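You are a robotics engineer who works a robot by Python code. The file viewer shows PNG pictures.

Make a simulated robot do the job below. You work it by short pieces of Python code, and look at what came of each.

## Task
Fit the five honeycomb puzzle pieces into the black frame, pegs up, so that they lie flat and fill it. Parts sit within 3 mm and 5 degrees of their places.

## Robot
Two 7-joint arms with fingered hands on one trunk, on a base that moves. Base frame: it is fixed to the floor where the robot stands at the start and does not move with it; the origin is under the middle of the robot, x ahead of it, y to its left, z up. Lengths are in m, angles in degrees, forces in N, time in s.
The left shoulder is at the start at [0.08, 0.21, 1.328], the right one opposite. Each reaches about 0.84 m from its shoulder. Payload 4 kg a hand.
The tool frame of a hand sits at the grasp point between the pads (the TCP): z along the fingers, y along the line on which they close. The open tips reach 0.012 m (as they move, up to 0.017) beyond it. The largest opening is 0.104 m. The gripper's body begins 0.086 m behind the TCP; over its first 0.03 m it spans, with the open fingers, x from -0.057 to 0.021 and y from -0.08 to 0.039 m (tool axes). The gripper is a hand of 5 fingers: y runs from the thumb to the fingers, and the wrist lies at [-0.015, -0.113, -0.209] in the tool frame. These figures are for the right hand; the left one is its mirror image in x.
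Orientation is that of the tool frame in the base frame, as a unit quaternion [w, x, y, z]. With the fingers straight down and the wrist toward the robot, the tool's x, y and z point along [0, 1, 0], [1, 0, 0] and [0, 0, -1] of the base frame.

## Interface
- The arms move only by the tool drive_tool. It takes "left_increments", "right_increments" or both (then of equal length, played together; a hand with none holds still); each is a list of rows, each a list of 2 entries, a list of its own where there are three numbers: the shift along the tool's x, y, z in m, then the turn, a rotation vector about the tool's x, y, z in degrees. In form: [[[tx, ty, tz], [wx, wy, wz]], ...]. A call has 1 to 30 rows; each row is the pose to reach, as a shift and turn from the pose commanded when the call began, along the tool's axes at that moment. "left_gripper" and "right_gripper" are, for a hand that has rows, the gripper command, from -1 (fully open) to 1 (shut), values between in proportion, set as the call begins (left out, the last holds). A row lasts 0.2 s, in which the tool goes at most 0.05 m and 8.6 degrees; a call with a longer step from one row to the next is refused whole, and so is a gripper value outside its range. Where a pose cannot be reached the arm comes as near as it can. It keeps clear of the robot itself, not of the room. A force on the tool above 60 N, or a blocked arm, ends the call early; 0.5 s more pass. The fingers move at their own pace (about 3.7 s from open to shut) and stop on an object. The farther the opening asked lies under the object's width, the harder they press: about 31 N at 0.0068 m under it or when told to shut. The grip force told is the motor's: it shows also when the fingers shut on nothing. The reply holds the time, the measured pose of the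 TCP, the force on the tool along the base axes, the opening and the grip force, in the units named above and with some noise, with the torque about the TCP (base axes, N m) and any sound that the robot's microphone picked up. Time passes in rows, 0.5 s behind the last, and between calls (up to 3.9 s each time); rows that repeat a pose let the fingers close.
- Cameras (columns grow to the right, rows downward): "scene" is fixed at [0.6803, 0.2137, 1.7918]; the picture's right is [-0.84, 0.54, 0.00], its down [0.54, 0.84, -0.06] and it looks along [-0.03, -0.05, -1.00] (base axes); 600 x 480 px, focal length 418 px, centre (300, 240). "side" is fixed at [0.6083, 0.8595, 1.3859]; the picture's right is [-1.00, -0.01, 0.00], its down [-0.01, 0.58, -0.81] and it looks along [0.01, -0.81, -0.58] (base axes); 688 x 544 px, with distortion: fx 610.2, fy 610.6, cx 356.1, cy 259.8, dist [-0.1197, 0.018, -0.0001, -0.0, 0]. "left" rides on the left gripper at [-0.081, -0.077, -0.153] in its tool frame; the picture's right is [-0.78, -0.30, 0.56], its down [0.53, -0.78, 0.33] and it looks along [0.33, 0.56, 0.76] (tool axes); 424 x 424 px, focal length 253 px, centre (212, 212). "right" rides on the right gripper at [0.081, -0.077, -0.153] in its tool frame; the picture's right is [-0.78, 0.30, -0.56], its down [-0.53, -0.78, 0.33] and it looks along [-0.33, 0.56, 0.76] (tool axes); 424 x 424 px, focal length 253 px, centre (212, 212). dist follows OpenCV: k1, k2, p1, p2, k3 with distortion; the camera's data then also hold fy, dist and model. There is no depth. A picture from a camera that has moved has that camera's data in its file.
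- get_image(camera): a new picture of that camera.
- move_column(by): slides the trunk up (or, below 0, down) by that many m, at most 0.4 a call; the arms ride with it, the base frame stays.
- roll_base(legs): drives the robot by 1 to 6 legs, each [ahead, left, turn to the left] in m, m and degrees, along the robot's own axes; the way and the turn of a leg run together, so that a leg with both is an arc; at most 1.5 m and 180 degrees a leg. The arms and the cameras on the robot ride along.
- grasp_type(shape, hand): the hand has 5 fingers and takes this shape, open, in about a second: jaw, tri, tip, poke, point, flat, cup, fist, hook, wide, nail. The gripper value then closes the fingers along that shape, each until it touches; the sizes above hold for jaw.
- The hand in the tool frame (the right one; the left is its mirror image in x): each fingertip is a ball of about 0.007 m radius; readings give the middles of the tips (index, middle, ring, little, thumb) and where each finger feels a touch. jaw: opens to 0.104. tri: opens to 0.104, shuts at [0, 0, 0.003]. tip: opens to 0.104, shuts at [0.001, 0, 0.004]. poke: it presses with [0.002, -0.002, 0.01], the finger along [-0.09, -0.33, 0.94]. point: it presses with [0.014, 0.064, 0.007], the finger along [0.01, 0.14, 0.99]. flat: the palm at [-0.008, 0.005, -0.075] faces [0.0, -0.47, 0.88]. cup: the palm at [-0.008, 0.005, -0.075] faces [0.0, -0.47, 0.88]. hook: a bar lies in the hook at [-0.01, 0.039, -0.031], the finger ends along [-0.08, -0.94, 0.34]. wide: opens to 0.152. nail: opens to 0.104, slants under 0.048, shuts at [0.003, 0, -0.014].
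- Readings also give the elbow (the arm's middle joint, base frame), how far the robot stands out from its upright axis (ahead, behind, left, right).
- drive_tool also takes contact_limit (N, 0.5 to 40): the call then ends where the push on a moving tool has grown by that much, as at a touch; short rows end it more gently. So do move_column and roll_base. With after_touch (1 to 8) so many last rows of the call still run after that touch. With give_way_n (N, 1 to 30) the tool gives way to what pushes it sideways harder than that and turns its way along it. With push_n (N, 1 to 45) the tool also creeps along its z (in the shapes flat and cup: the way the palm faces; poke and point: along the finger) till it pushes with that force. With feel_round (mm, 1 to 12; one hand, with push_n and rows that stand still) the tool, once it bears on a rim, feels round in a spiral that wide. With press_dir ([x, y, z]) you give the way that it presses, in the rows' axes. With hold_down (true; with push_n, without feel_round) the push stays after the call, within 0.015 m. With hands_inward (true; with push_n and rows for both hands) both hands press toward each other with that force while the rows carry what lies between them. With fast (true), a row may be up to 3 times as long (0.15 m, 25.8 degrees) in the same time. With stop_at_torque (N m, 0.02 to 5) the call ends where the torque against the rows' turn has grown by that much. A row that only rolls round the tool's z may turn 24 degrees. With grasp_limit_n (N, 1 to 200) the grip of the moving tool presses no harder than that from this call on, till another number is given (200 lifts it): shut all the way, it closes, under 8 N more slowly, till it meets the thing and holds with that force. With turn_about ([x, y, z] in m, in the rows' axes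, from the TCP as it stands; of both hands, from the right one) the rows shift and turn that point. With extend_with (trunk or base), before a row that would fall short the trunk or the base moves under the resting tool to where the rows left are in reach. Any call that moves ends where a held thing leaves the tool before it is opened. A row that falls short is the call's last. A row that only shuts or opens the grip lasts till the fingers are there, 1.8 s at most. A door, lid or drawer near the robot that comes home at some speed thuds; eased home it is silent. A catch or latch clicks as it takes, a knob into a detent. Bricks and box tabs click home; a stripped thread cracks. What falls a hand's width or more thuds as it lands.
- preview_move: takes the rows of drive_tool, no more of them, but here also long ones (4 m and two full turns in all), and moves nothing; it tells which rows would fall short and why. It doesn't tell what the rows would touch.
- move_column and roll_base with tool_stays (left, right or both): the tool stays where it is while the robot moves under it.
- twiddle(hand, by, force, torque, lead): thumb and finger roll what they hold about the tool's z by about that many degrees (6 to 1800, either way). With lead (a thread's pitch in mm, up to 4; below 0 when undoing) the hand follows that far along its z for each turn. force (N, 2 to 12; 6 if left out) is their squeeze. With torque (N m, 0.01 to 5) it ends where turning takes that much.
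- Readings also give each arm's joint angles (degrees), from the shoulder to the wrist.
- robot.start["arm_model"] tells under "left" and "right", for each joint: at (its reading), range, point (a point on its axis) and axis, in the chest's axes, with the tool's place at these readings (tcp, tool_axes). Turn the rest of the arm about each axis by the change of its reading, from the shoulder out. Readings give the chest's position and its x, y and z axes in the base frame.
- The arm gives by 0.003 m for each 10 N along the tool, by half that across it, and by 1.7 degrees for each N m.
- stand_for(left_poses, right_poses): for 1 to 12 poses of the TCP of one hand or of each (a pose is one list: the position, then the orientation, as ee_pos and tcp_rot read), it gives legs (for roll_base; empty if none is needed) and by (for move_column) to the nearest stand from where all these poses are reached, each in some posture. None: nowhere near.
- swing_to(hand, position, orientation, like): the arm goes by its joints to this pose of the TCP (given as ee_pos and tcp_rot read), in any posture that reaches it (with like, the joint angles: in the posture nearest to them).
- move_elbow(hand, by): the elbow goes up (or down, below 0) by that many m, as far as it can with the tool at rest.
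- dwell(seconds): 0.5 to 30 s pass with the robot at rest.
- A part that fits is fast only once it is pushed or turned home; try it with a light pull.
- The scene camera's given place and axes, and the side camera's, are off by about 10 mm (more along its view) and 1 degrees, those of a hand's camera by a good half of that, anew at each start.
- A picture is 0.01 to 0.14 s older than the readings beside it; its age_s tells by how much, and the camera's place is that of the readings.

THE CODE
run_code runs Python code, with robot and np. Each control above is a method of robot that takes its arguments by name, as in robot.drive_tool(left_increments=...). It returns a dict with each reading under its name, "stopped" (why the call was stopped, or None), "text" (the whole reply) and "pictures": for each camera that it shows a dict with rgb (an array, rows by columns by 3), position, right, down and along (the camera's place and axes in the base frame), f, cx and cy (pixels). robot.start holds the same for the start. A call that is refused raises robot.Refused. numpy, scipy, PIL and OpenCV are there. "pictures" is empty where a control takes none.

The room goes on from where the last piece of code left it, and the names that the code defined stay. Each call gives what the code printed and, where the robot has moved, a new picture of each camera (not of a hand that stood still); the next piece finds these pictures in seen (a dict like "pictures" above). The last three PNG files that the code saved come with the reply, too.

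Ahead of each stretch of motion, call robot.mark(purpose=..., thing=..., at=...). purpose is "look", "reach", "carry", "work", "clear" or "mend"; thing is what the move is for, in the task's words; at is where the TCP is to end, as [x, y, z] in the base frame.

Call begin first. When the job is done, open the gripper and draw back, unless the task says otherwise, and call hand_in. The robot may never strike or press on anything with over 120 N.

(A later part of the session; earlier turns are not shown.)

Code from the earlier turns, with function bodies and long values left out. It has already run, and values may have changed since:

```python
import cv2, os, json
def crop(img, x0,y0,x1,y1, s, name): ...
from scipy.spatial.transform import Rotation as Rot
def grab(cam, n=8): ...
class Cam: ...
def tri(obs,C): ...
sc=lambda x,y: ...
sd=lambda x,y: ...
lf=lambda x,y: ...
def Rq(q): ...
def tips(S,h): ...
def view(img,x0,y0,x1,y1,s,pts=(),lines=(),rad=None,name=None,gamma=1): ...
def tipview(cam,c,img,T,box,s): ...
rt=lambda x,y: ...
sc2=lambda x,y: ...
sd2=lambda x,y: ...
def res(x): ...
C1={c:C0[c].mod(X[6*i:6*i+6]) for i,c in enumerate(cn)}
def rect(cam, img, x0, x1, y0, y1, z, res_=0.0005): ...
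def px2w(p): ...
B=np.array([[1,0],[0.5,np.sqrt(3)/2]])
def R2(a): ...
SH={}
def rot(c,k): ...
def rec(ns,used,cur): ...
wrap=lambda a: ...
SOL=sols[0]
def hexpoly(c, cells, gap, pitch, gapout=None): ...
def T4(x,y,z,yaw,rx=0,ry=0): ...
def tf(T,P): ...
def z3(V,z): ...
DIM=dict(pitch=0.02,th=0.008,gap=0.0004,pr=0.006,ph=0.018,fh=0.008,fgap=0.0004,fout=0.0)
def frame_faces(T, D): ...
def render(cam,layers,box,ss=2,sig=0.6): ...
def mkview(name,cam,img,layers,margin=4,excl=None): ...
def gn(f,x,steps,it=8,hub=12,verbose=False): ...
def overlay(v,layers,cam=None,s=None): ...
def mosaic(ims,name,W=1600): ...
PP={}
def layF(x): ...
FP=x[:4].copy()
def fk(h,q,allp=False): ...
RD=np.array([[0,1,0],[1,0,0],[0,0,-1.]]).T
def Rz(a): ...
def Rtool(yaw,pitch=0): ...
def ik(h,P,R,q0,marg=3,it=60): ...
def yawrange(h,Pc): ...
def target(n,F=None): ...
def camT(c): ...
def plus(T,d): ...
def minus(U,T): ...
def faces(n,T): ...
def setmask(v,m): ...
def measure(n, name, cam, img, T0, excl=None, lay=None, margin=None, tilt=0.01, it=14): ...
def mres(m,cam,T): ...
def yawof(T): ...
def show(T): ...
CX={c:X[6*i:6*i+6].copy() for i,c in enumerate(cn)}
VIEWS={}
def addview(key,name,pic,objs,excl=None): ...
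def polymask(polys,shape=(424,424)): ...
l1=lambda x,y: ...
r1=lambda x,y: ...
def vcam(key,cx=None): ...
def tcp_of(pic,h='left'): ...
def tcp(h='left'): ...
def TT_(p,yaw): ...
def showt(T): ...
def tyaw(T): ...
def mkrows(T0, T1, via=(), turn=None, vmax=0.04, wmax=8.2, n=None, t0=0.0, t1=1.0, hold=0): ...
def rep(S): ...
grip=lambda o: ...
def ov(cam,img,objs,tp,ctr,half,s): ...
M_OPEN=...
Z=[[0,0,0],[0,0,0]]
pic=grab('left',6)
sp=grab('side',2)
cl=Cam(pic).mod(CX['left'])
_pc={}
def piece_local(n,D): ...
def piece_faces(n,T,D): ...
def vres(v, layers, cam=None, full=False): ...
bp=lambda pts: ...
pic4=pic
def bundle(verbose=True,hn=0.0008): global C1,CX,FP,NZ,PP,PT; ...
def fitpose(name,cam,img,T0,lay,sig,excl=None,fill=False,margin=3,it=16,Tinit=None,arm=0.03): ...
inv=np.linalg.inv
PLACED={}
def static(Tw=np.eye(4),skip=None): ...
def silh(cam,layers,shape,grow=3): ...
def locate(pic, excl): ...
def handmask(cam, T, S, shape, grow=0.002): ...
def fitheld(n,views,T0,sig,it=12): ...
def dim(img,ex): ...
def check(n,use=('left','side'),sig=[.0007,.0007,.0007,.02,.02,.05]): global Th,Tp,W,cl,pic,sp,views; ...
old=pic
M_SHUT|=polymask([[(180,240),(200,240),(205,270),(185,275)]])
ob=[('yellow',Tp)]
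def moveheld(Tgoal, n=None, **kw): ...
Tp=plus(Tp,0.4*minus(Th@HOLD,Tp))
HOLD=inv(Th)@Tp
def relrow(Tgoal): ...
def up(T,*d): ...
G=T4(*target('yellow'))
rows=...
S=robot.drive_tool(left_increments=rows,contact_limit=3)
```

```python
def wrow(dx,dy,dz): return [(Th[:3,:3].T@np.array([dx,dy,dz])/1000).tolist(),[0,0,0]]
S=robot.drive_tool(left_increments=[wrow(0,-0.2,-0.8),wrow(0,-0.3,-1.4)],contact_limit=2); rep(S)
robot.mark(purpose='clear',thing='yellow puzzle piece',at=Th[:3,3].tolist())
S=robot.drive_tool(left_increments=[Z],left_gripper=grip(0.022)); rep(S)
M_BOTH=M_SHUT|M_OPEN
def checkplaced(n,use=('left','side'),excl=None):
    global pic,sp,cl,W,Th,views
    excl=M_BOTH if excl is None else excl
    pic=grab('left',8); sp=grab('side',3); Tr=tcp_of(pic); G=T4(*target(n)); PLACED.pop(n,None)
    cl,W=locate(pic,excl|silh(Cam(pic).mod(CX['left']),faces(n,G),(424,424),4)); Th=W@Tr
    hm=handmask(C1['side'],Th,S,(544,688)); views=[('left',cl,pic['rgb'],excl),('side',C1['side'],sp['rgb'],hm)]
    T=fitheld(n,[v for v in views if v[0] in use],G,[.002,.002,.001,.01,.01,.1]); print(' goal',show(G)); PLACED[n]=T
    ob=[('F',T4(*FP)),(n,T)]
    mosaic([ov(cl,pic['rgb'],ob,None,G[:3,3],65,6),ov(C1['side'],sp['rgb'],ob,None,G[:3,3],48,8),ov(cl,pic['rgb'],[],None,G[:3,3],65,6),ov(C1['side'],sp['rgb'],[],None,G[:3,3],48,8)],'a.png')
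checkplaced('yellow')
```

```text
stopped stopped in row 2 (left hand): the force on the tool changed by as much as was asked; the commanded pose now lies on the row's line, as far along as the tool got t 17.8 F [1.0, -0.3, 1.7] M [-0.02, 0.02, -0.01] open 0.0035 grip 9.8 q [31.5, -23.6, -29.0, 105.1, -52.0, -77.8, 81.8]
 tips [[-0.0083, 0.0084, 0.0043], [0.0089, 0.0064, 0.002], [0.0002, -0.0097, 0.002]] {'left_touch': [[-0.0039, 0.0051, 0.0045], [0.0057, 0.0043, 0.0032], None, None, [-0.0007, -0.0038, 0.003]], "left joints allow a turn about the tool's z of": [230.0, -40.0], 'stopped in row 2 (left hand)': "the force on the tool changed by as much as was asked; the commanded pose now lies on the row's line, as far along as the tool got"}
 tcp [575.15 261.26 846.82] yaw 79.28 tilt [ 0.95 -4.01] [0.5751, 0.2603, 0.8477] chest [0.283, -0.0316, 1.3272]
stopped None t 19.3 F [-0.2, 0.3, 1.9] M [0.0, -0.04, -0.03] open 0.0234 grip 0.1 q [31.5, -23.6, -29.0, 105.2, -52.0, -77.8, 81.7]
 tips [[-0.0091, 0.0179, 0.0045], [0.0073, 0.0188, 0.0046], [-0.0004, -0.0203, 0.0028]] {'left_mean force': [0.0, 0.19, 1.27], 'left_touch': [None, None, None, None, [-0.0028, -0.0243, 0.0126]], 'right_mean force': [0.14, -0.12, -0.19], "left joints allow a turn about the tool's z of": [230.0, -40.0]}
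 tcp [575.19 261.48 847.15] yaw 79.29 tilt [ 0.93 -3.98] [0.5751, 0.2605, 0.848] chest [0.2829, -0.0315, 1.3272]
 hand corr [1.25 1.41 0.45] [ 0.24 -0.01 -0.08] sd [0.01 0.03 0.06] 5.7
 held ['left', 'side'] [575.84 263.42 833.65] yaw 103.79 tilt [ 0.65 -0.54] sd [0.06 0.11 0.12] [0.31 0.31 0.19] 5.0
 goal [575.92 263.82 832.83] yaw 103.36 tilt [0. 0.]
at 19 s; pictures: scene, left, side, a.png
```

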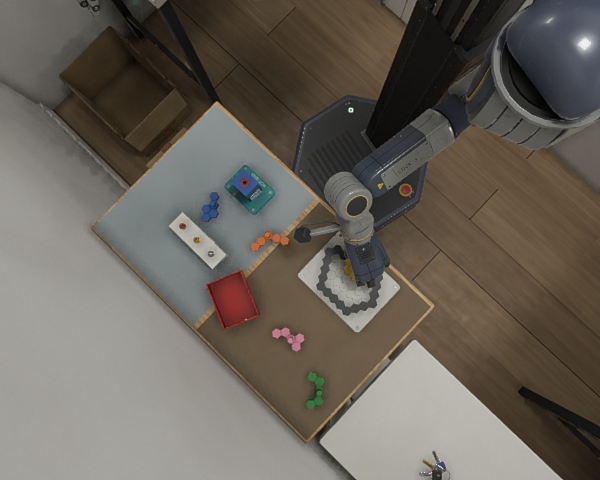

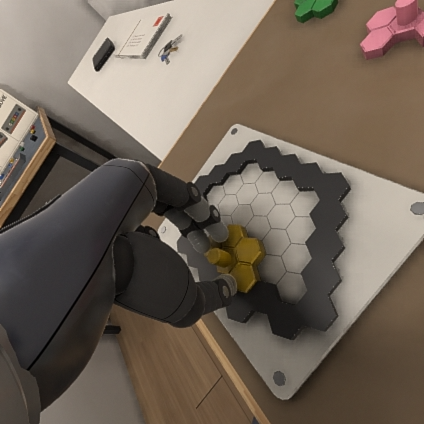

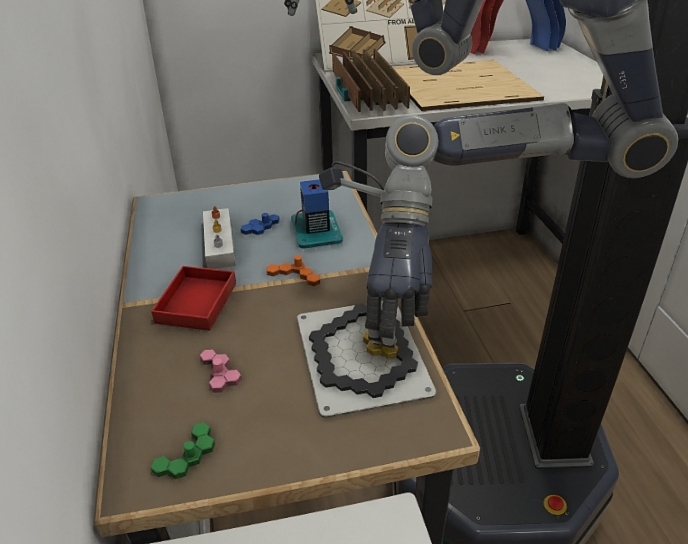

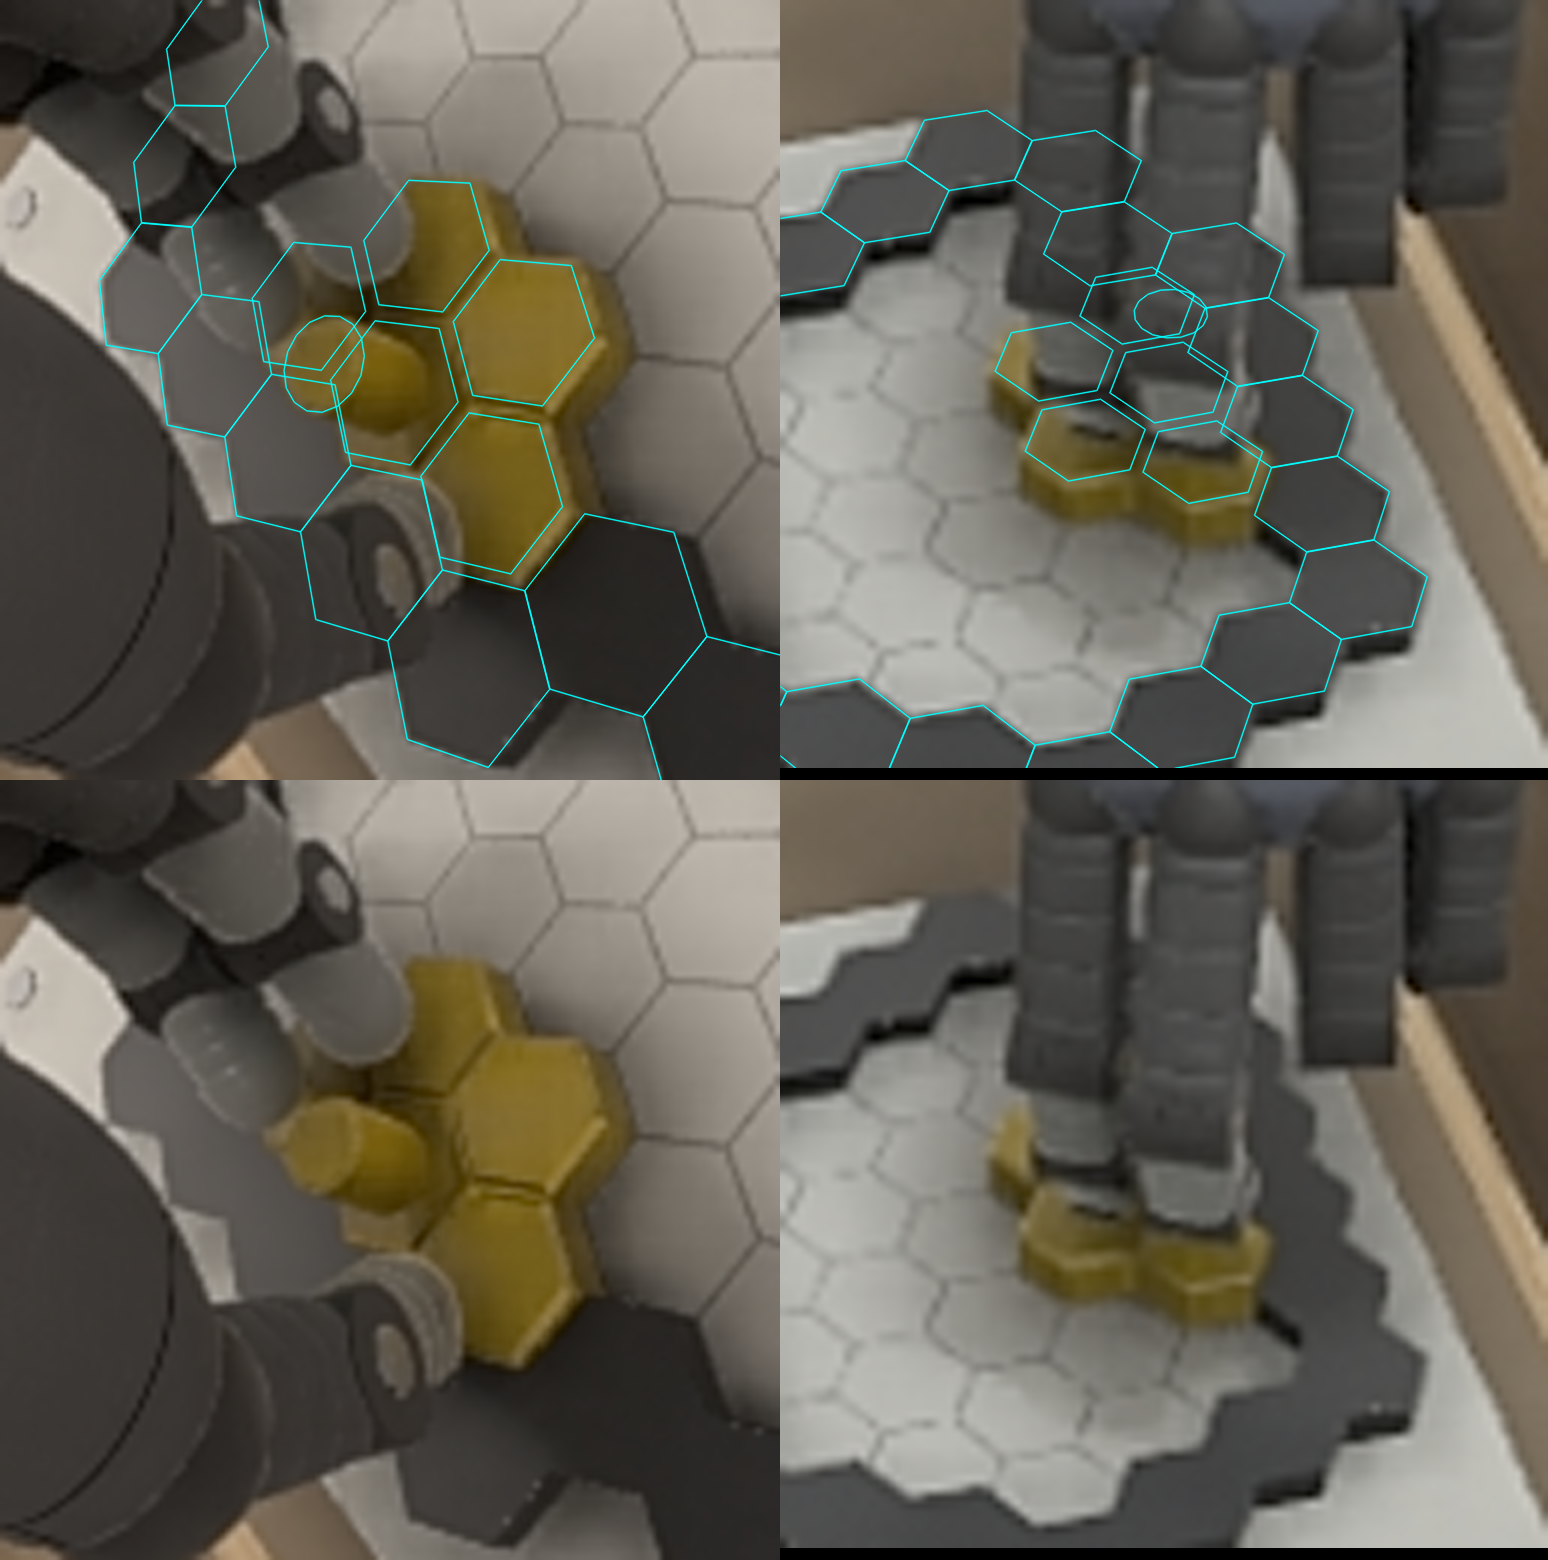

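```python
ZTOP=0.8335
def target(n,F=None):
    F=FP if F is None else F; k,o,_=SOL[n]
    return np.r_[F[:2]+R2(F[3])@(np.array(o)@B*0.02),ZTOP,F[3]+k*np.pi/3]
def grasp_pose(n,yaw,pitch=-3,h=0.0148,P=None):
    T=np.eye(4); T[:3,:3]=Rtool(yaw,pitch); P=PP[n][:3] if P is None else P
    T[:3,3]=P-T[:3,:3]@[0.0007,0.0002,h]; return T
print(showt(grasp_pose('orange',79)))
T0=tcp()
for yw in (95,110,125):
    T1=up(grasp_pose('orange',yw),0,0,6)
    rows=mkrows(T0,T1,via=[T0[:3,3]+[0,0,0.04],T0[:3,3]+[0,0,0.08],T1[:3,3]+[0,0,0.08],T1[:3,3]+[0,0,0.04]],t0=0.15,t1=0.85,vmax=0.028)
    print(yw,len(rows),robot.preview_move(left_increments=rows)['text'])
    q,ok=ik('left',T1[:3,3]-S['chest position'],T1[:3,:3],[-10,10,-10,70,-30,-90,120]); print(q.round(),ok)
```

```text
[705.82  90.8  843.15] yaw 79.00 tilt [-0.57 -2.94]
95 12 every row is in reach
left fingertips at the last pose, as now bent (base frame): [[0.713, 0.109, 0.846], [0.696, 0.107, 0.846], [0.682, 0.079, 0.906], [0.67, 0.075, 0.912], [0.707, 0.069, 0.845]]
[ -25.   24.  -11.   64.  -28. -112.  124.] True
110 12 every row is in reach
left fingertips at the last pose, as now bent (base frame): [[0.708, 0.11, 0.846], [0.692, 0.104, 0.846], [0.685, 0.073, 0.906], [0.675, 0.067, 0.912], [0.713, 0.07, 0.845]]
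[ -40.   30.   20.   57.  -40. -112.  129.] True
125 12 left hand would fall short: row 5, 8, 9, 10, 11, 12 (row 5: joint 6 at its end (1 is at the shoulder); short by 0.018 m and 3.0 degrees; another posture of the arm reaches the last pose; with extend_with the robot looks for a place from which the rows are in reach)
left fingertips at the last pose, as now bent (base frame): [[0.703, 0.11, 0.846], [0.689, 0.101, 0.846], [0.691, 0.069, 0.906], [0.682, 0.06, 0.912], [0.718, 0.073, 0.845]]
[ -43.   37.   37.   50.  -48. -112.  137.] True
at 19 s; pictures: scene, side
```

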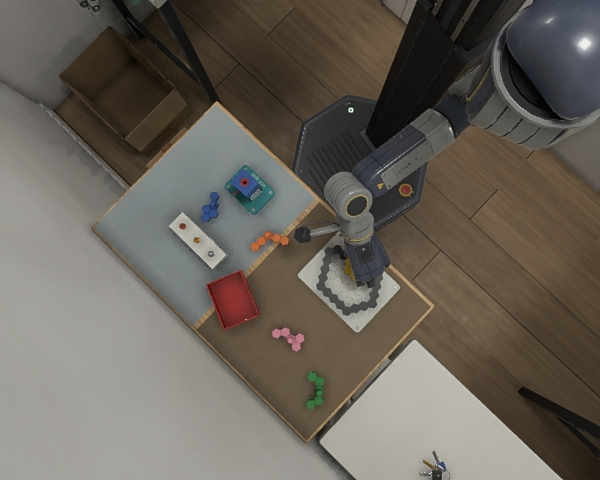

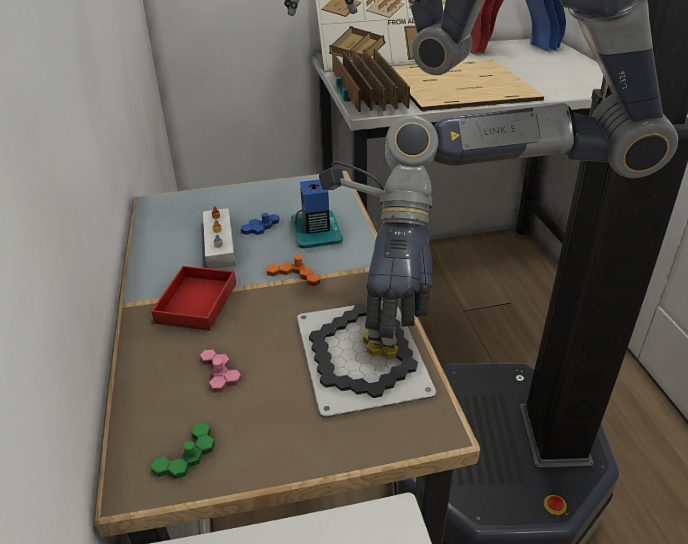

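```python
def reach(n,yw,turn=None,lift=0.08,hov=7,go=True,**kw):
    global S,GP
    T0=tcp(); GP=grasp_pose(n,yw,**kw); T1=up(GP,0,0,hov); a=T0[:3,3]; b=T1[:3,3]; ez=np.array([0,0,1.])
    rows=mkrows(T0,T1,via=[a+ez*0.035,a+ez*0.07,a+ez*lift,b+ez*lift,b+ez*0.06,b+ez*0.03],turn=turn,t0=0.1,t1=0.88,vmax=0.028)
    pv=robot.preview_move(left_increments=rows)['text']; print(len(rows),pv.split('\n')[0])
    if go and pv.startswith('every row'):
        robot.mark(purpose='reach',thing=n+' puzzle piece',at=GP[:3,3].tolist())
        S=robot.drive_tool(left_increments=rows,left_gripper=grip(0.026)); rep(S); print(' want',showt(T1)); return True
def onpick(n,excl,sz=0.001):
    global pic,Tq,Tr
    pic=grab('left',8); Tr=tcp_of(pic); c=Cam(pic).mod(CX['left']); sp=grab('side',2)
    m=fitpose('left',c,pic['rgb'],T4(*PP[n]),lambda T:faces(n,T),[.0015,.0015,sz,.003,.003,.3],excl); Tq=m['T']
    print(' seen',show(Tq),(m['sd'][:3]*1000).round(2),round(m['rms'],1),'known',show(T4(*PP[n])),'in tool',((inv(Tr)@Tq)[:3,3]*1000).round(2))
    mosaic([ov(c,pic['rgb'],[(n,Tq)],None,Tq[:3,3],75,5),ov(C1['side'],sp['rgb'],[(n,T4(*PP[n]))],None,Tq[:3,3],48,8)],'a.png')
if reach('orange',98): onpick('orange',M_BOTH)
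```

```text
13 every row is in reach
stopped None t 24.7 F [-0.3, 1.2, -0.5] M [-0.03, 0.01, 0.02] open 0.0257 grip 0.1 q [-58.4, 29.3, 44.8, 63.3, -56.2, -103.6, 114.4]
 tips [[-0.0095, 0.02, 0.004], [0.0078, 0.0196, 0.0036], [-0.0004, -0.0203, 0.0028]] {"left joints allow a turn about the tool's z of": [270.0, -80.0]}
 tcp [705.37  89.61 849.53] yaw 98.17 tilt [ 0.61 -3.04] [0.7048, 0.09, 0.8481] chest [0.285, -0.031, 1.3252]
 want [706.15  91.03 850.15] yaw 98.00 tilt [ 0.42 -2.97]
 seen [703.6   89.77 828.87] yaw 8.39 tilt [-0.   -0.04] [0.15 0.19 0.38] 4.1 known [705.32  91.89 828.38] yaw 8.64 tilt [0. 0.] in tool [ 1.67 -0.71 20.66]
at 25 s; pictures: scene, left, side, a.png
```

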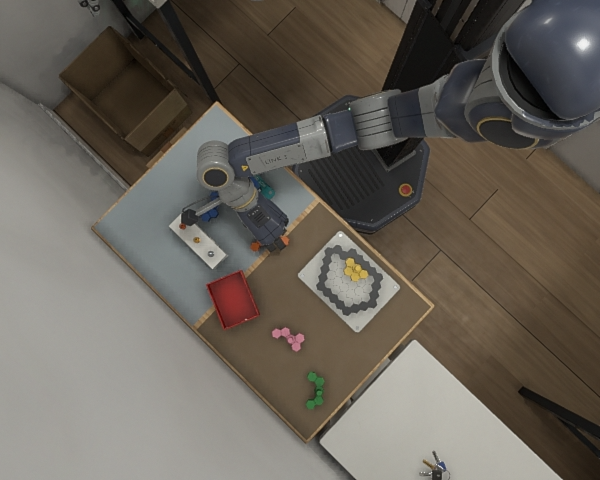

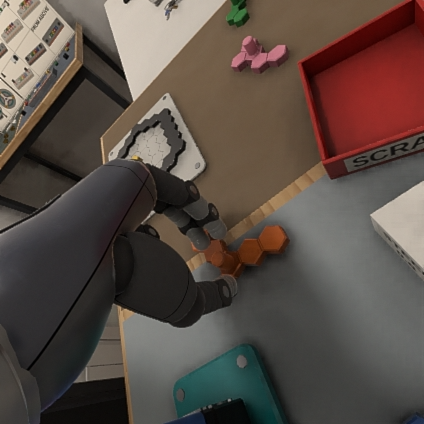

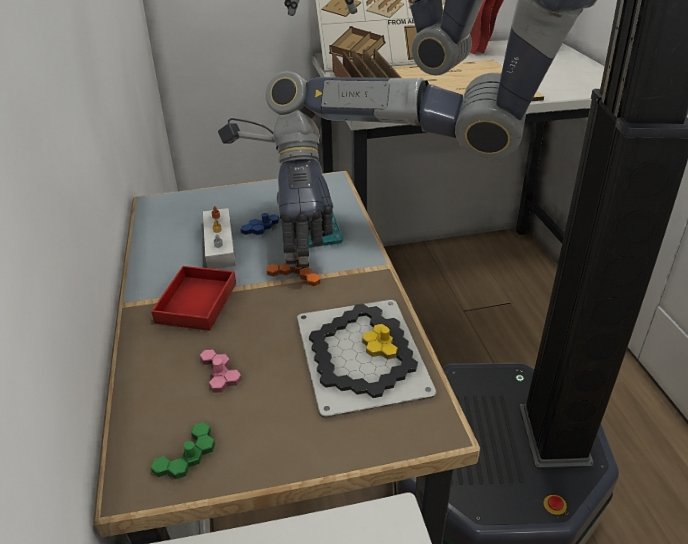

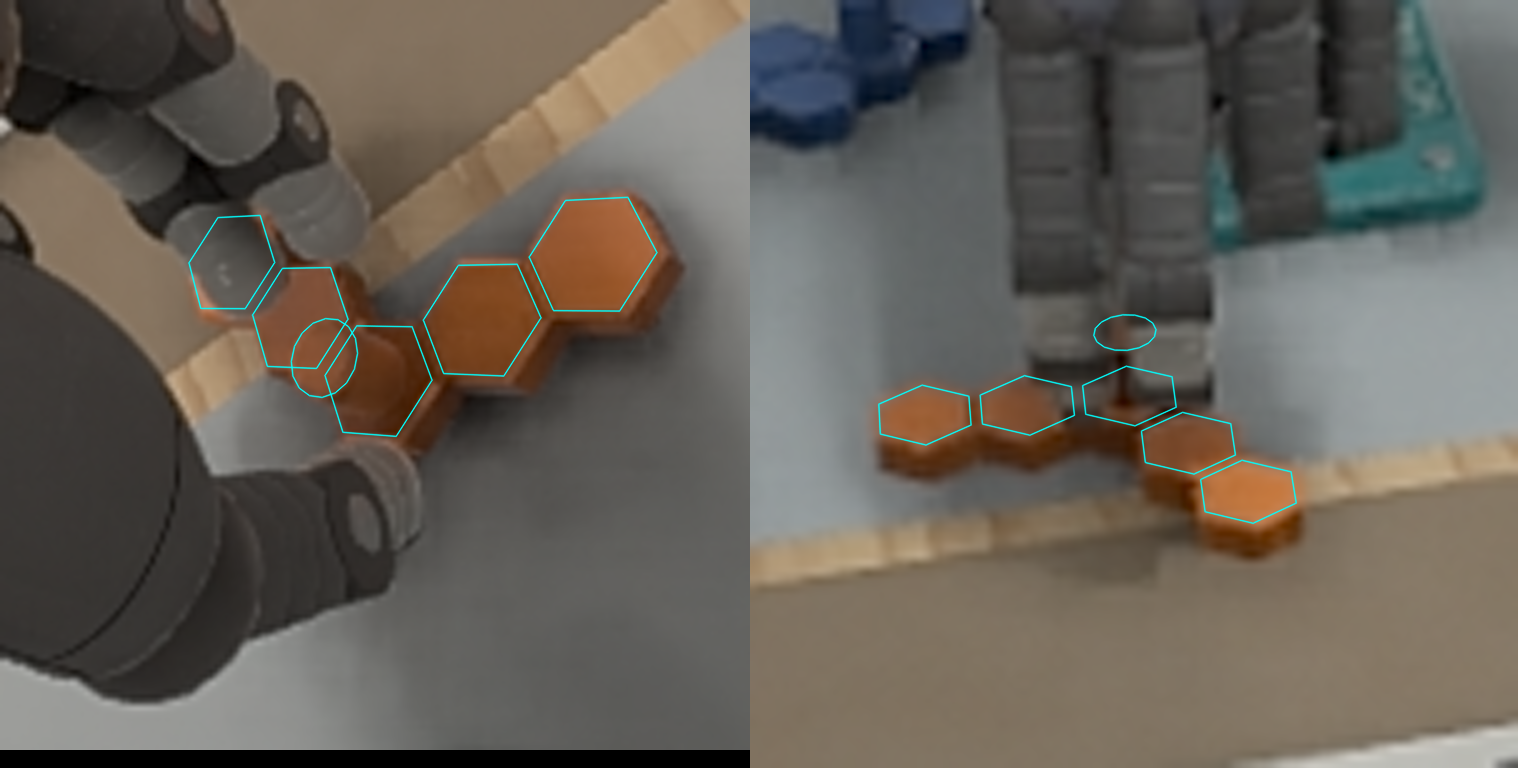

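```python
_pl=piece_local
def piece_local(n,D):
    key=('b',n)+tuple(D[k] for k in('gap','pitch','th','pr','ph','bev'))
    if key in _pc: return _pc[key]
    L=_pl(n,D); an=np.arange(17)*np.pi/8; E=np.c_[np.cos(an),np.sin(an)]; pb=0.0007; V=E*D['pr']*1.01; U=E*(D['pr']*1.01-pb); h=D['ph']
    peg=[((n,'peg',i//2),np.array([[*V[i],0],[*V[i+1],0],[*V[i+1],h-pb],[*V[i],h-pb]])) for i in range(16)]
    peg+=[((n,'pegbev',i//4),np.array([[*V[i],h-pb],[*V[i+1],h-pb],[*U[i+1],h],[*U[i],h]])) for i in range(16)]
    _pc[key]=L[:3]+[peg,[((n,'pegtop'),z3(U[:16],h))]]; return _pc[key]
for n,key in(('yellow','left2'),('pink','left2'),('pink','left3')):
    cam=vcam(key); x=np.r_[PP[n],0.008,0.0003,0.0059,0.015,0.001]
    def lay(x): return piece_faces(n,T4(*x[:4]),dict(th=x[4],gap=x[5],pr=x[6],ph=x[7],bev=x[8],pitch=0.02))
    v=mkview('left',cam,VIEWS[key]['img'],lay(x),excl=M_OPEN)
    x,sdx,rms=gn(lambda x:vres(v,lay(x)),x,[1e-4,1e-4,1e-4,0.003,2e-4,5e-5,1e-4,2e-4,5e-5],it=14)
    print(n,(x[:3]*1000).round(2),np.degrees(x[3]).round(2),(x[4:]*1000).round(2),round(rms,1))
def free_check(ns,cams=('side','scene')):
    ps={c:grab(c,4) for c in cams}; T=tcp(); vw=[(c,C1[c],ps[c]['rgb'],handmask(C1[c],T,S,ps[c]['rgb'].shape[:2])) for c in cams]
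    for n in ns:
        T0=PLACED.pop(n,None); G=T4(*target(n)); PLACED[n]=fitheld(n,vw,G,[.002,.002,.001,.01,.01,.1]); print('  ',n,'off',(minus(PLACED[n],G)[:3]*1000).round(2),np.degrees(minus(PLACED[n],G)[3:]).round(2))
    return ps
free_check(['yellow'])
def close(n,h=0.0148,force=9):
    global S,HOLD
    d=(inv(Tr)@Tq)[:3,3]-[0.0007,0.0002,h]
    rows=[[(d*0.7).tolist(),[0,0,0]]]+[[d.tolist(),[0,0,0]]]*5
    S=robot.drive_tool(left_increments=rows,left_gripper=1,grasp_limit_n=force); rep(S)
    onpick(n,M_SHUT); HOLD=inv(Tr)@Tq
close('orange')
```

```text
yellow [704.73 415.67 829.36] 26.05 [ 6.8   0.31  6.02 15.63  1.24] 5.0
pink [787.85 317.58 830.36] -24.94 [ 8.4   0.28  6.01 15.54  1.07] 4.3
pink [787.63 318.14 829.04] -24.91 [ 8.5   0.3   6.02 15.75  1.01] 4.3
 held ['side', 'scene'] [577.13 264.23 833.07] yaw 105.46 tilt [0.11 0.29] sd [0.07 0.16 0.17] [0.19 0.29 0.19] 6.8
   yellow off [ 1.21  0.41 -0.43] [-0.29  0.12  2.1 ]
stopped None t 26.4 F [0.2, 0.4, -0.6] M [0.0, -0.02, 0.01] open 0.0026 grip 7.0 q [-58.3, 29.2, 44.8, 62.2, -56.0, -102.8, 115.2]
 tips [[-0.0093, 0.0102, 0.0035], [0.0079, 0.0078, 0.004], [-0.0012, -0.0086, 0.0029]] {'left_mean force': [0.07, -0.16, 0.34], 'left_touch': [[-0.0068, 0.0055, 0.0043], [0.0034, 0.0059, 0.0044], None, None, [-0.0019, -0.0024, 0.0031]], 'right_mean force': [-0.03, 0.03, -0.12], "left joints allow a turn about the tool's z of": [270.0, -80.0]}
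 tcp [705.27  89.54 844.74] yaw 98.17 tilt [ 0.72 -3.14] [0.7047, 0.0882, 0.8427] chest [0.285, -0.031, 1.3252]
 seen [704.56  91.57 830.38] yaw 9.08 tilt [0.   0.04] [0.15 0.22 0.39] 4.9 known [705.32  91.89 828.38] yaw 8.64 tilt [0. 0.] in tool [ 0.34  1.3  14.45]
at 26 s; pictures: scene, left, side, a.png
```

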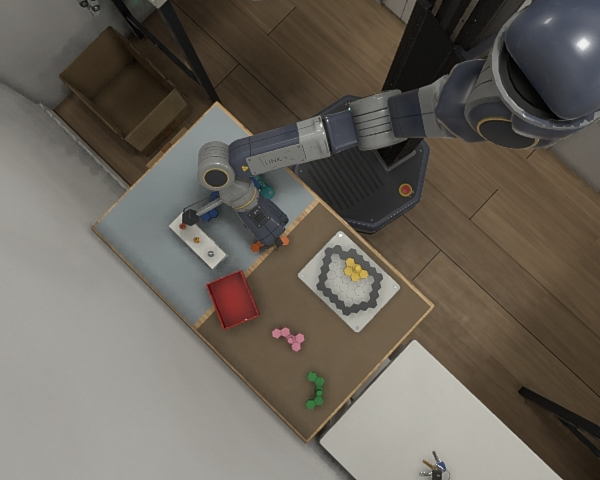

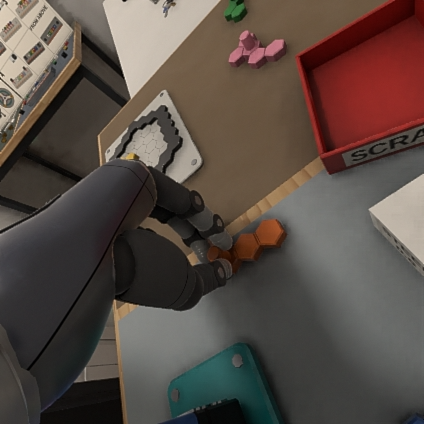

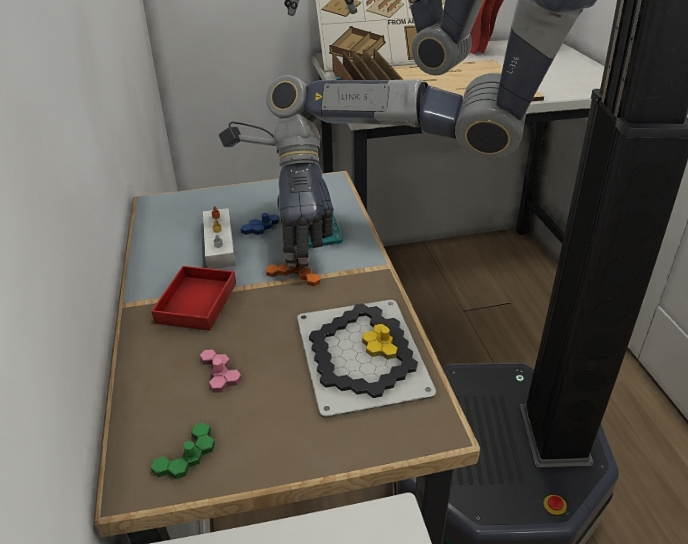

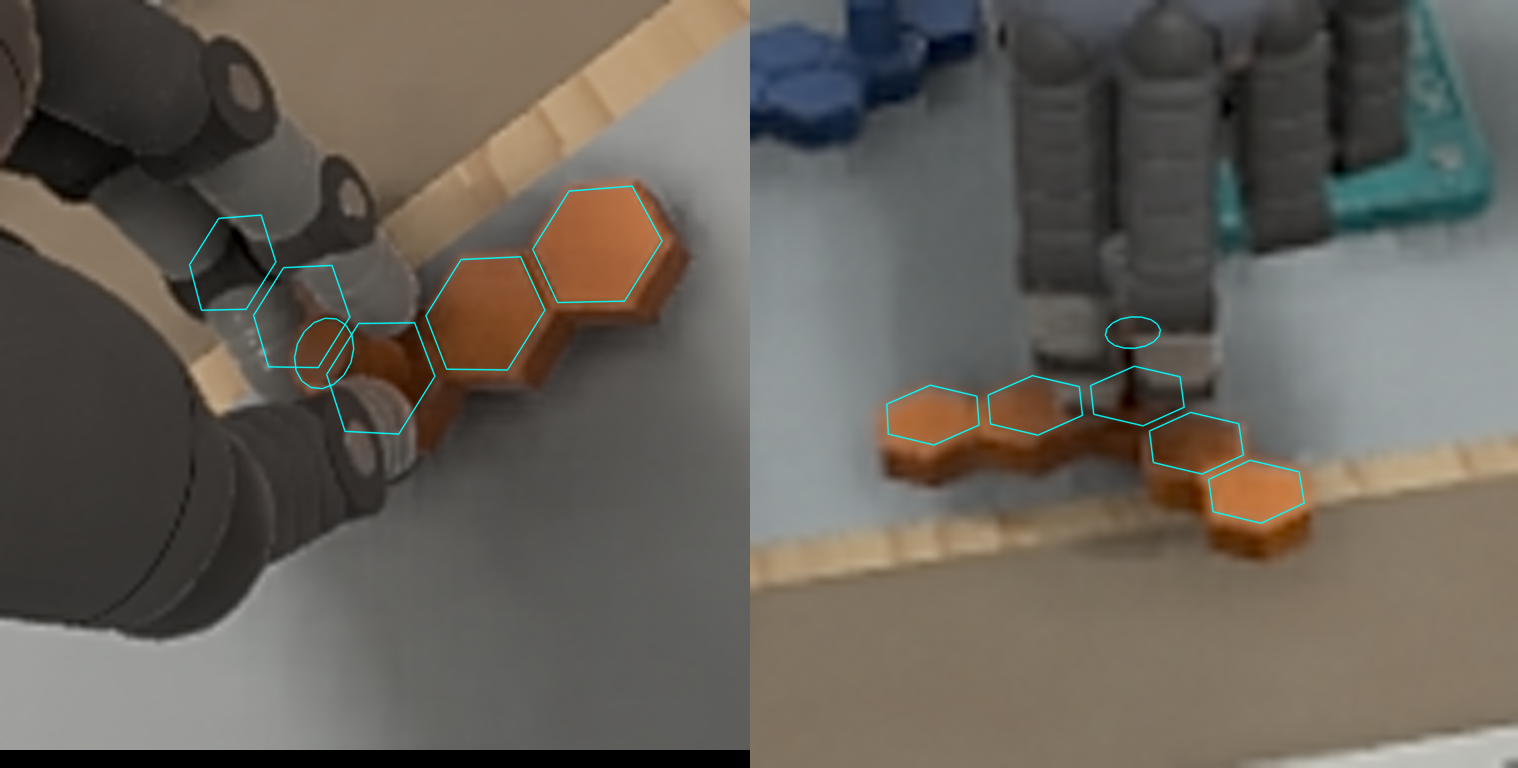

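```python
DIM.update(ph=0.0156,pr=0.006,th=0.0083,gap=0.0003)
def carry(n,turn,hov=13,lift=0.065,go=True,off=(0,0)):
    global S
    T0=tcp(); Tg=T4(*target(n))@inv(HOLD); T1=up(Tg,*off,hov); a=T0[:3,3]; b=T1[:3,3]; ez=np.array([0,0,1.]); zt=a[2]+lift
    bb=lambda f:np.r_[b[:2],b[2]+(zt-b[2])*f]
    rows=mkrows(T0,T1,via=[a+ez*lift*0.6,a+ez*lift,bb(1),bb(0.8)],turn=turn,t0=0.1,t1=0.85,vmax=0.028)
    # clearance of the carried piece from the pegs in the frame
    cl_=1
    for r in rows:
        D=np.eye(4); D[:3,3]=r[0]; D[:3,:3]=Rot.from_rotvec(r[1],degrees=True).as_matrix(); Q=tf(T0@D@HOLD,z3(np.array(SH[n])@B*0.02,-0.009))
        for k,Tk in PLACED.items(): cl_=min(cl_,np.maximum(np.linalg.norm(Q[:,:2]-Tk[:2,3],axis=1)-0.0175,Q[:,2]-Tk[2,3]-0.016).min())
    pv=robot.preview_move(left_increments=rows)['text']; print(len(rows),'clear',round(cl_,4),pv.split('\n')[0],showt(T1))
    if go and pv.startswith('every row') and cl_>0.003:
        robot.mark(purpose='carry',thing=n+' puzzle piece',at=Tg[:3,3].tolist())
        S=robot.drive_tool(left_increments=rows); rep(S); return True
def inhand(): 
    H=inv(Th)@Tp; print(' in hand',(H[:3,3]*1000).round(2),'axis',np.degrees(H[:2,2]).round(2),'yaw',round(yawof(RD@H[:3,:3]),2))
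if carry('orange',-145.6):
    check('orange',use=('left','side','scene'),sig=[.001,.001,.001,.06,.06,.1]); inhand()
```

```text
22 clear 0.013 every row is in reach [594.04 331.49 860.85] yaw -47.55 tilt [-2.39  2.22]
stopped None t 31.5 F [-0.3, 0.8, 0.0] M [0.03, 0.02, 0.0] open 0.0037 grip 6.7 q [-63.7, -54.1, 64.2, 89.0, 95.0, -53.6, -81.0]
 tips [[-0.0091, 0.0088, 0.0038], [0.0096, 0.008, 0.0039], [0.0004, -0.0095, 0.0026]] {'left_touch': [[-0.0042, 0.006, 0.004], [0.0049, 0.006, 0.0034], None, None, [0.0009, -0.0028, 0.0028]], "left joints allow a turn about the tool's z of": [120.0, -190.0]}
 tcp [595.45 331.88 858.53] yaw -47.64 tilt [-2.63  2.4 ] [0.5947, 0.333, 0.859] chest [0.285, -0.0299, 1.3277]
 hand corr [-1.38 -0.09  0.24] [ 0.02 -0.17  0.19] sd [0.04 0.03 0.07] 7.4
 pred [595.61 330.4  844.4 ] yaw -136.54 tilt [-0.43  0.16]
 held ['left', 'side', 'scene'] [595.98 331.53 844.68] yaw -137.74 tilt [-3.53 -1.13] sd [0.18 0.15 0.31] [0.79 0.72 0.46] 10.8
 goal [595.76 330.2  833.5 ] yaw -136.64 tilt [0. 0.]
 in hand [ 1.37  0.74 14.15] axis [-2.89  2.1 ] yaw -90.39
at 32 s; pictures: scene, left, side, a.png
```

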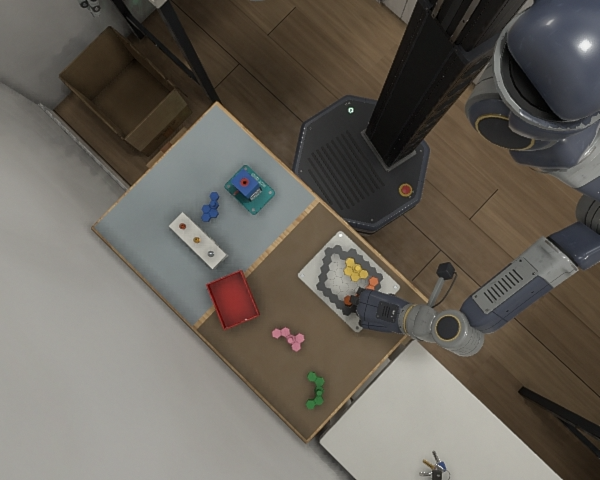

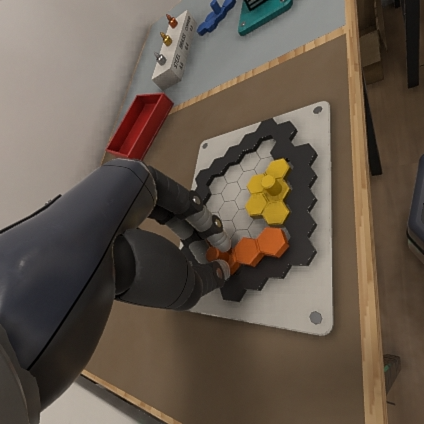

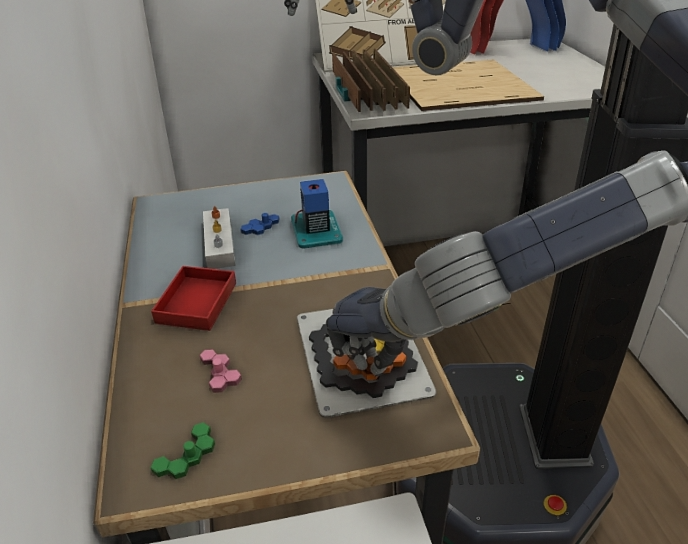

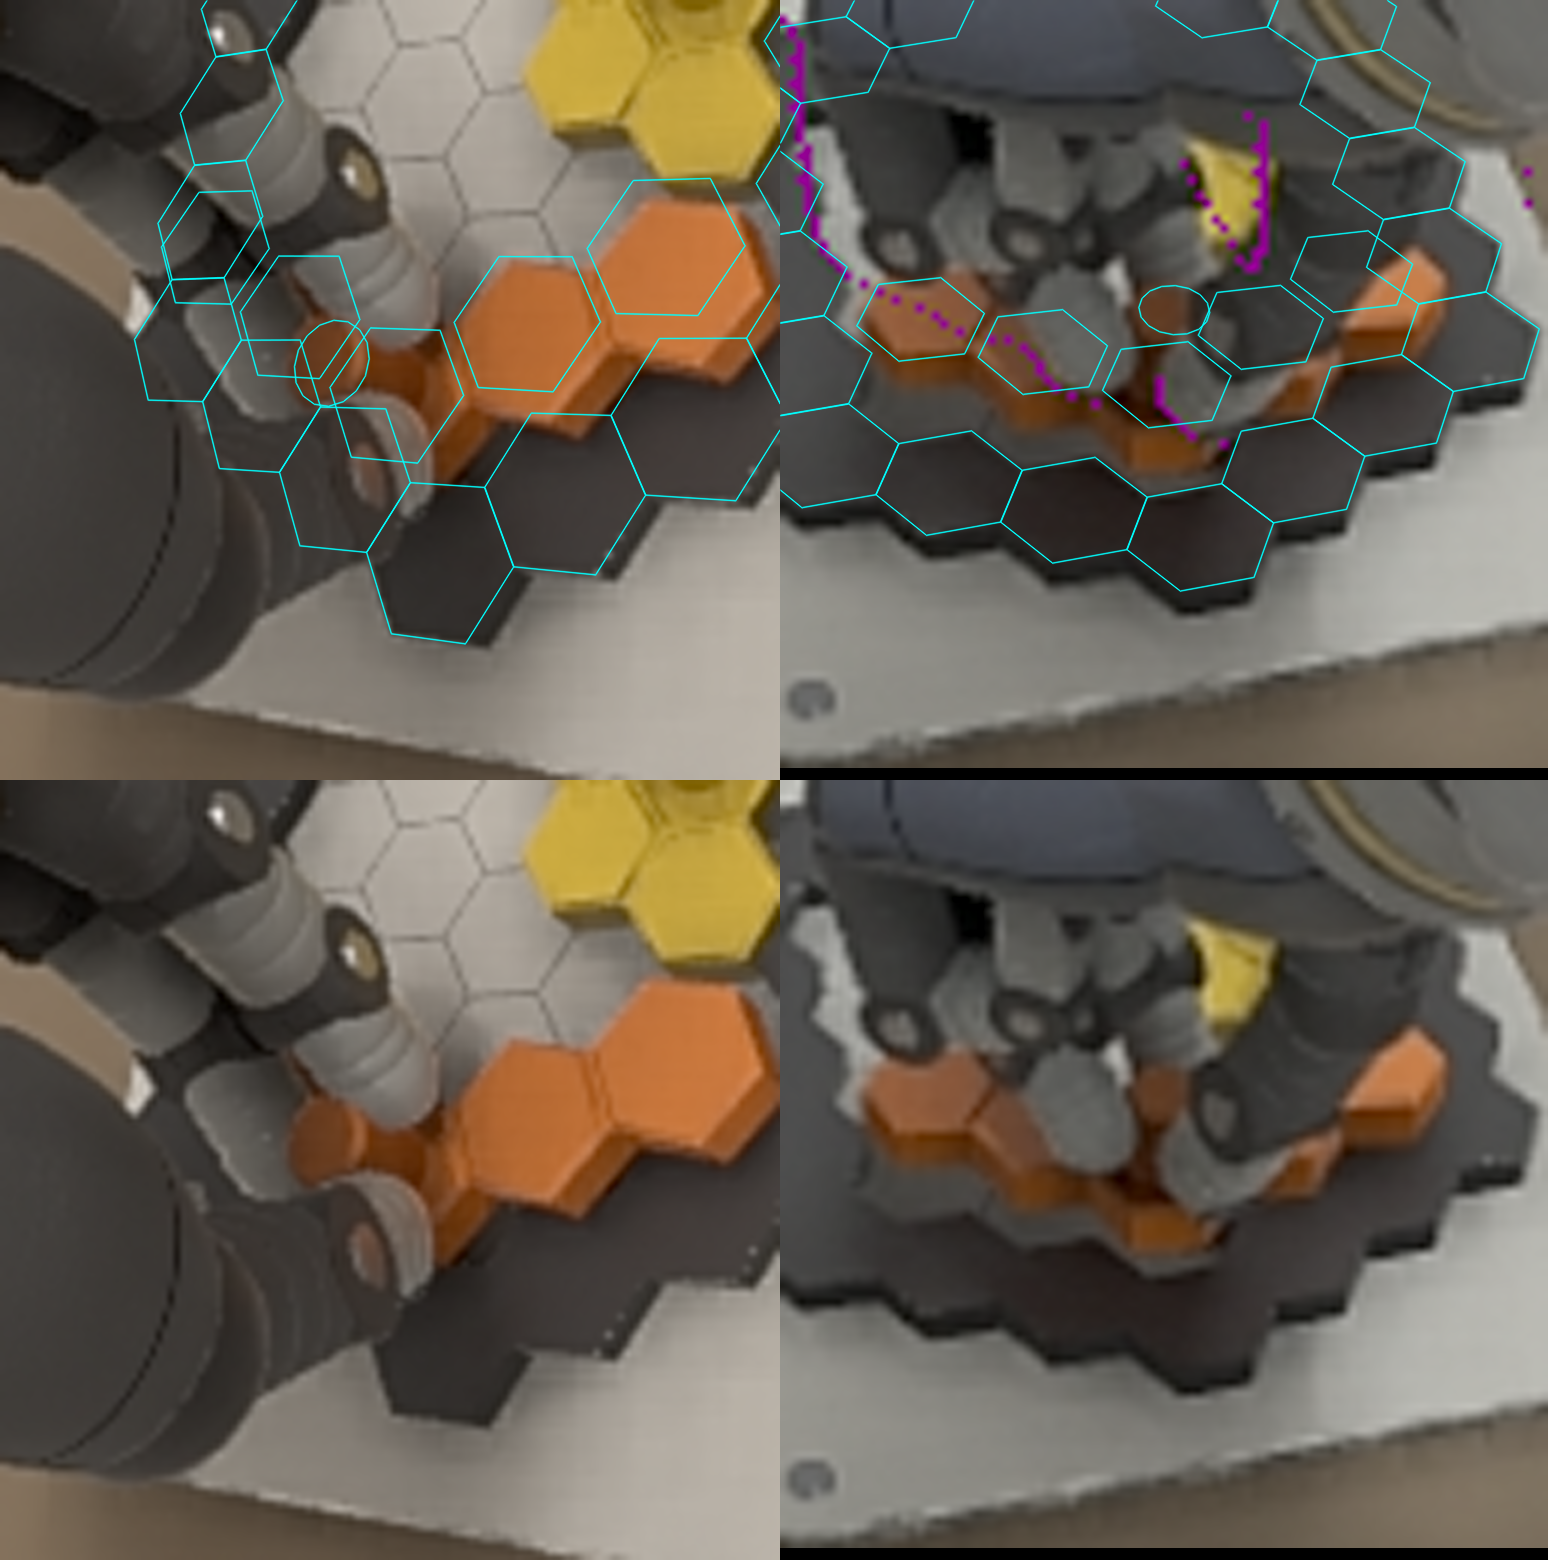

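```python
HUE=dict(orange=22,yellow=48,green=125,pink=343,blue=220); SAT=dict(orange=0.45,yellow=0.55,green=0.3,pink=0.25,blue=0.4)
def colprob(img,n):
    hsv=cv2.cvtColor(np.ascontiguousarray(img.astype(np.float32)/255),cv2.COLOR_RGB2HSV); dh=np.abs(wrap(hsv[...,0]-HUE[n])); tol=dict(orange=13,yellow=13,green=40,pink=22,blue=30)[n]
    return np.clip((tol-dh)/4+0.5,0,1)*np.clip((hsv[...,1]-SAT[n])/0.15+0.5,0,1)*np.clip((hsv[...,2]*hsv[...,1]-0.06)/0.04,0,1)
def coarse(n,views,T0,sig):
    vs=[]
    for name,cam,img,ex in views:
        v=mkview(name,cam,img,faces(n,T0),margin=9,excl=ex); b=v['box']
        if v['mask'].sum()<100: continue
        v['p']=colprob(img[b[1]:b[3],b[0]:b[2]],n); vs.append(v)
    T=T0.copy(); st=np.r_[[3e-4]*3,[0.01]*3]; Pr=np.diag(1/np.array(sig)**2)
    for bl in (3,3,3,2,2,1.5,1,1):
        def f(T): return np.concatenate([cv2.GaussianBlur(((1-render(v['cam'],faces(n,T),v['box'],ss=1,sig=0.4)['bg']-v['p'])*v['mask']).astype(np.float32),(0,0),bl)[v['mask']] for v in vs])/0.3
        r=f(T); J=np.stack([(f(plus(T,e*st))-r)/(e@st) for e in np.eye(6)],1)
        T=plus(T,-np.linalg.solve(J.T@J+Pr,J.T@r+Pr@minus(T,T0)))
    print(' coarse',show(T)); return T
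def fine_mask(cam,img,n):
    shape=img.shape[:2]; big=handmask(cam,Th,S,shape,0.0035); col=cv2.erode((colprob(img,n)>0.6).astype(np.uint8),np.ones((3,3),np.uint8))>0
    return big&~col
def check(n,use=('left','side','scene'),sig=[.001,.001,.001,.05,.05,.1],docoarse=True):
    global pic,sp,cp,cl,W,Th,Tp,views,Tpred
    pic=grab('left',8); sp=grab('side',3); cp=grab('scene',3); Tr=tcp_of(pic)
    cl,W=locate(pic,M_SHUT|silh(Cam(pic).mod(CX['left']),faces(n,Tr@HOLD),(424,424),3)|(cv2.dilate((colprob(pic['rgb'],n)>0.6).astype(np.uint8),np.ones((7,7),np.uint8))>0))
    Th=W@Tr; Tpred=Th@HOLD; print(' pred',show(Tpred))
    views=[('left',cl,pic['rgb'],M_SHUT),('side',C1['side'],sp['rgb'],fine_mask(C1['side'],sp['rgb'],n)),('scene',C1['scene'],cp['rgb'],fine_mask(C1['scene'],cp['rgb'],n))]
    vw=[v for v in views if v[0] in use]
    T=coarse(n,vw,Tpred,sig) if docoarse else Tpred
    Tp=fitheld(n,vw,T,sig); print(' goal',show(T4(*target(n)))); inhand(); draw(n,Tp)
def draw(n,T):
    ob=[(n,T)]+[(k,v) for k,v in PLACED.items() if k!=n]; c=tf(T,z3(np.array(SH[n])@B*0.02,0)).mean(0)
    mosaic([ov(cl,pic['rgb'],ob,None,c,80,5),ov(C1['side'],sp['rgb'],ob,None,c,50,8),ov(cl,pic['rgb'],[],None,c,80,5),ov(C1['side'],sp['rgb'],[],None,c,50,8)],'a.png')
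check('orange')
```

```text
hand corr [-1.38 -0.1   0.23] [ 0.02 -0.18  0.19] sd [0.04 0.03 0.07] 7.0
 pred [595.62 330.4  844.4 ] yaw -136.55 tilt [-0.43  0.16]
 coarse [595.2  332.21 845.06] yaw -143.66 tilt [-1.24 -0.09]
 held ['left', 'side', 'scene'] [596.47 331.07 844.47] yaw -146.33 tilt [0.19 0.42] sd [0.08 0.09 0.16] [0.34 0.27 0.19] 5.8
 goal [595.76 330.2  833.5 ] yaw -136.64 tilt [0. 0.]
 in hand [ 1.42  1.38 14.39] axis [0.89 3.47] yaw -98.86
at 32 s; pictures: a.png
```

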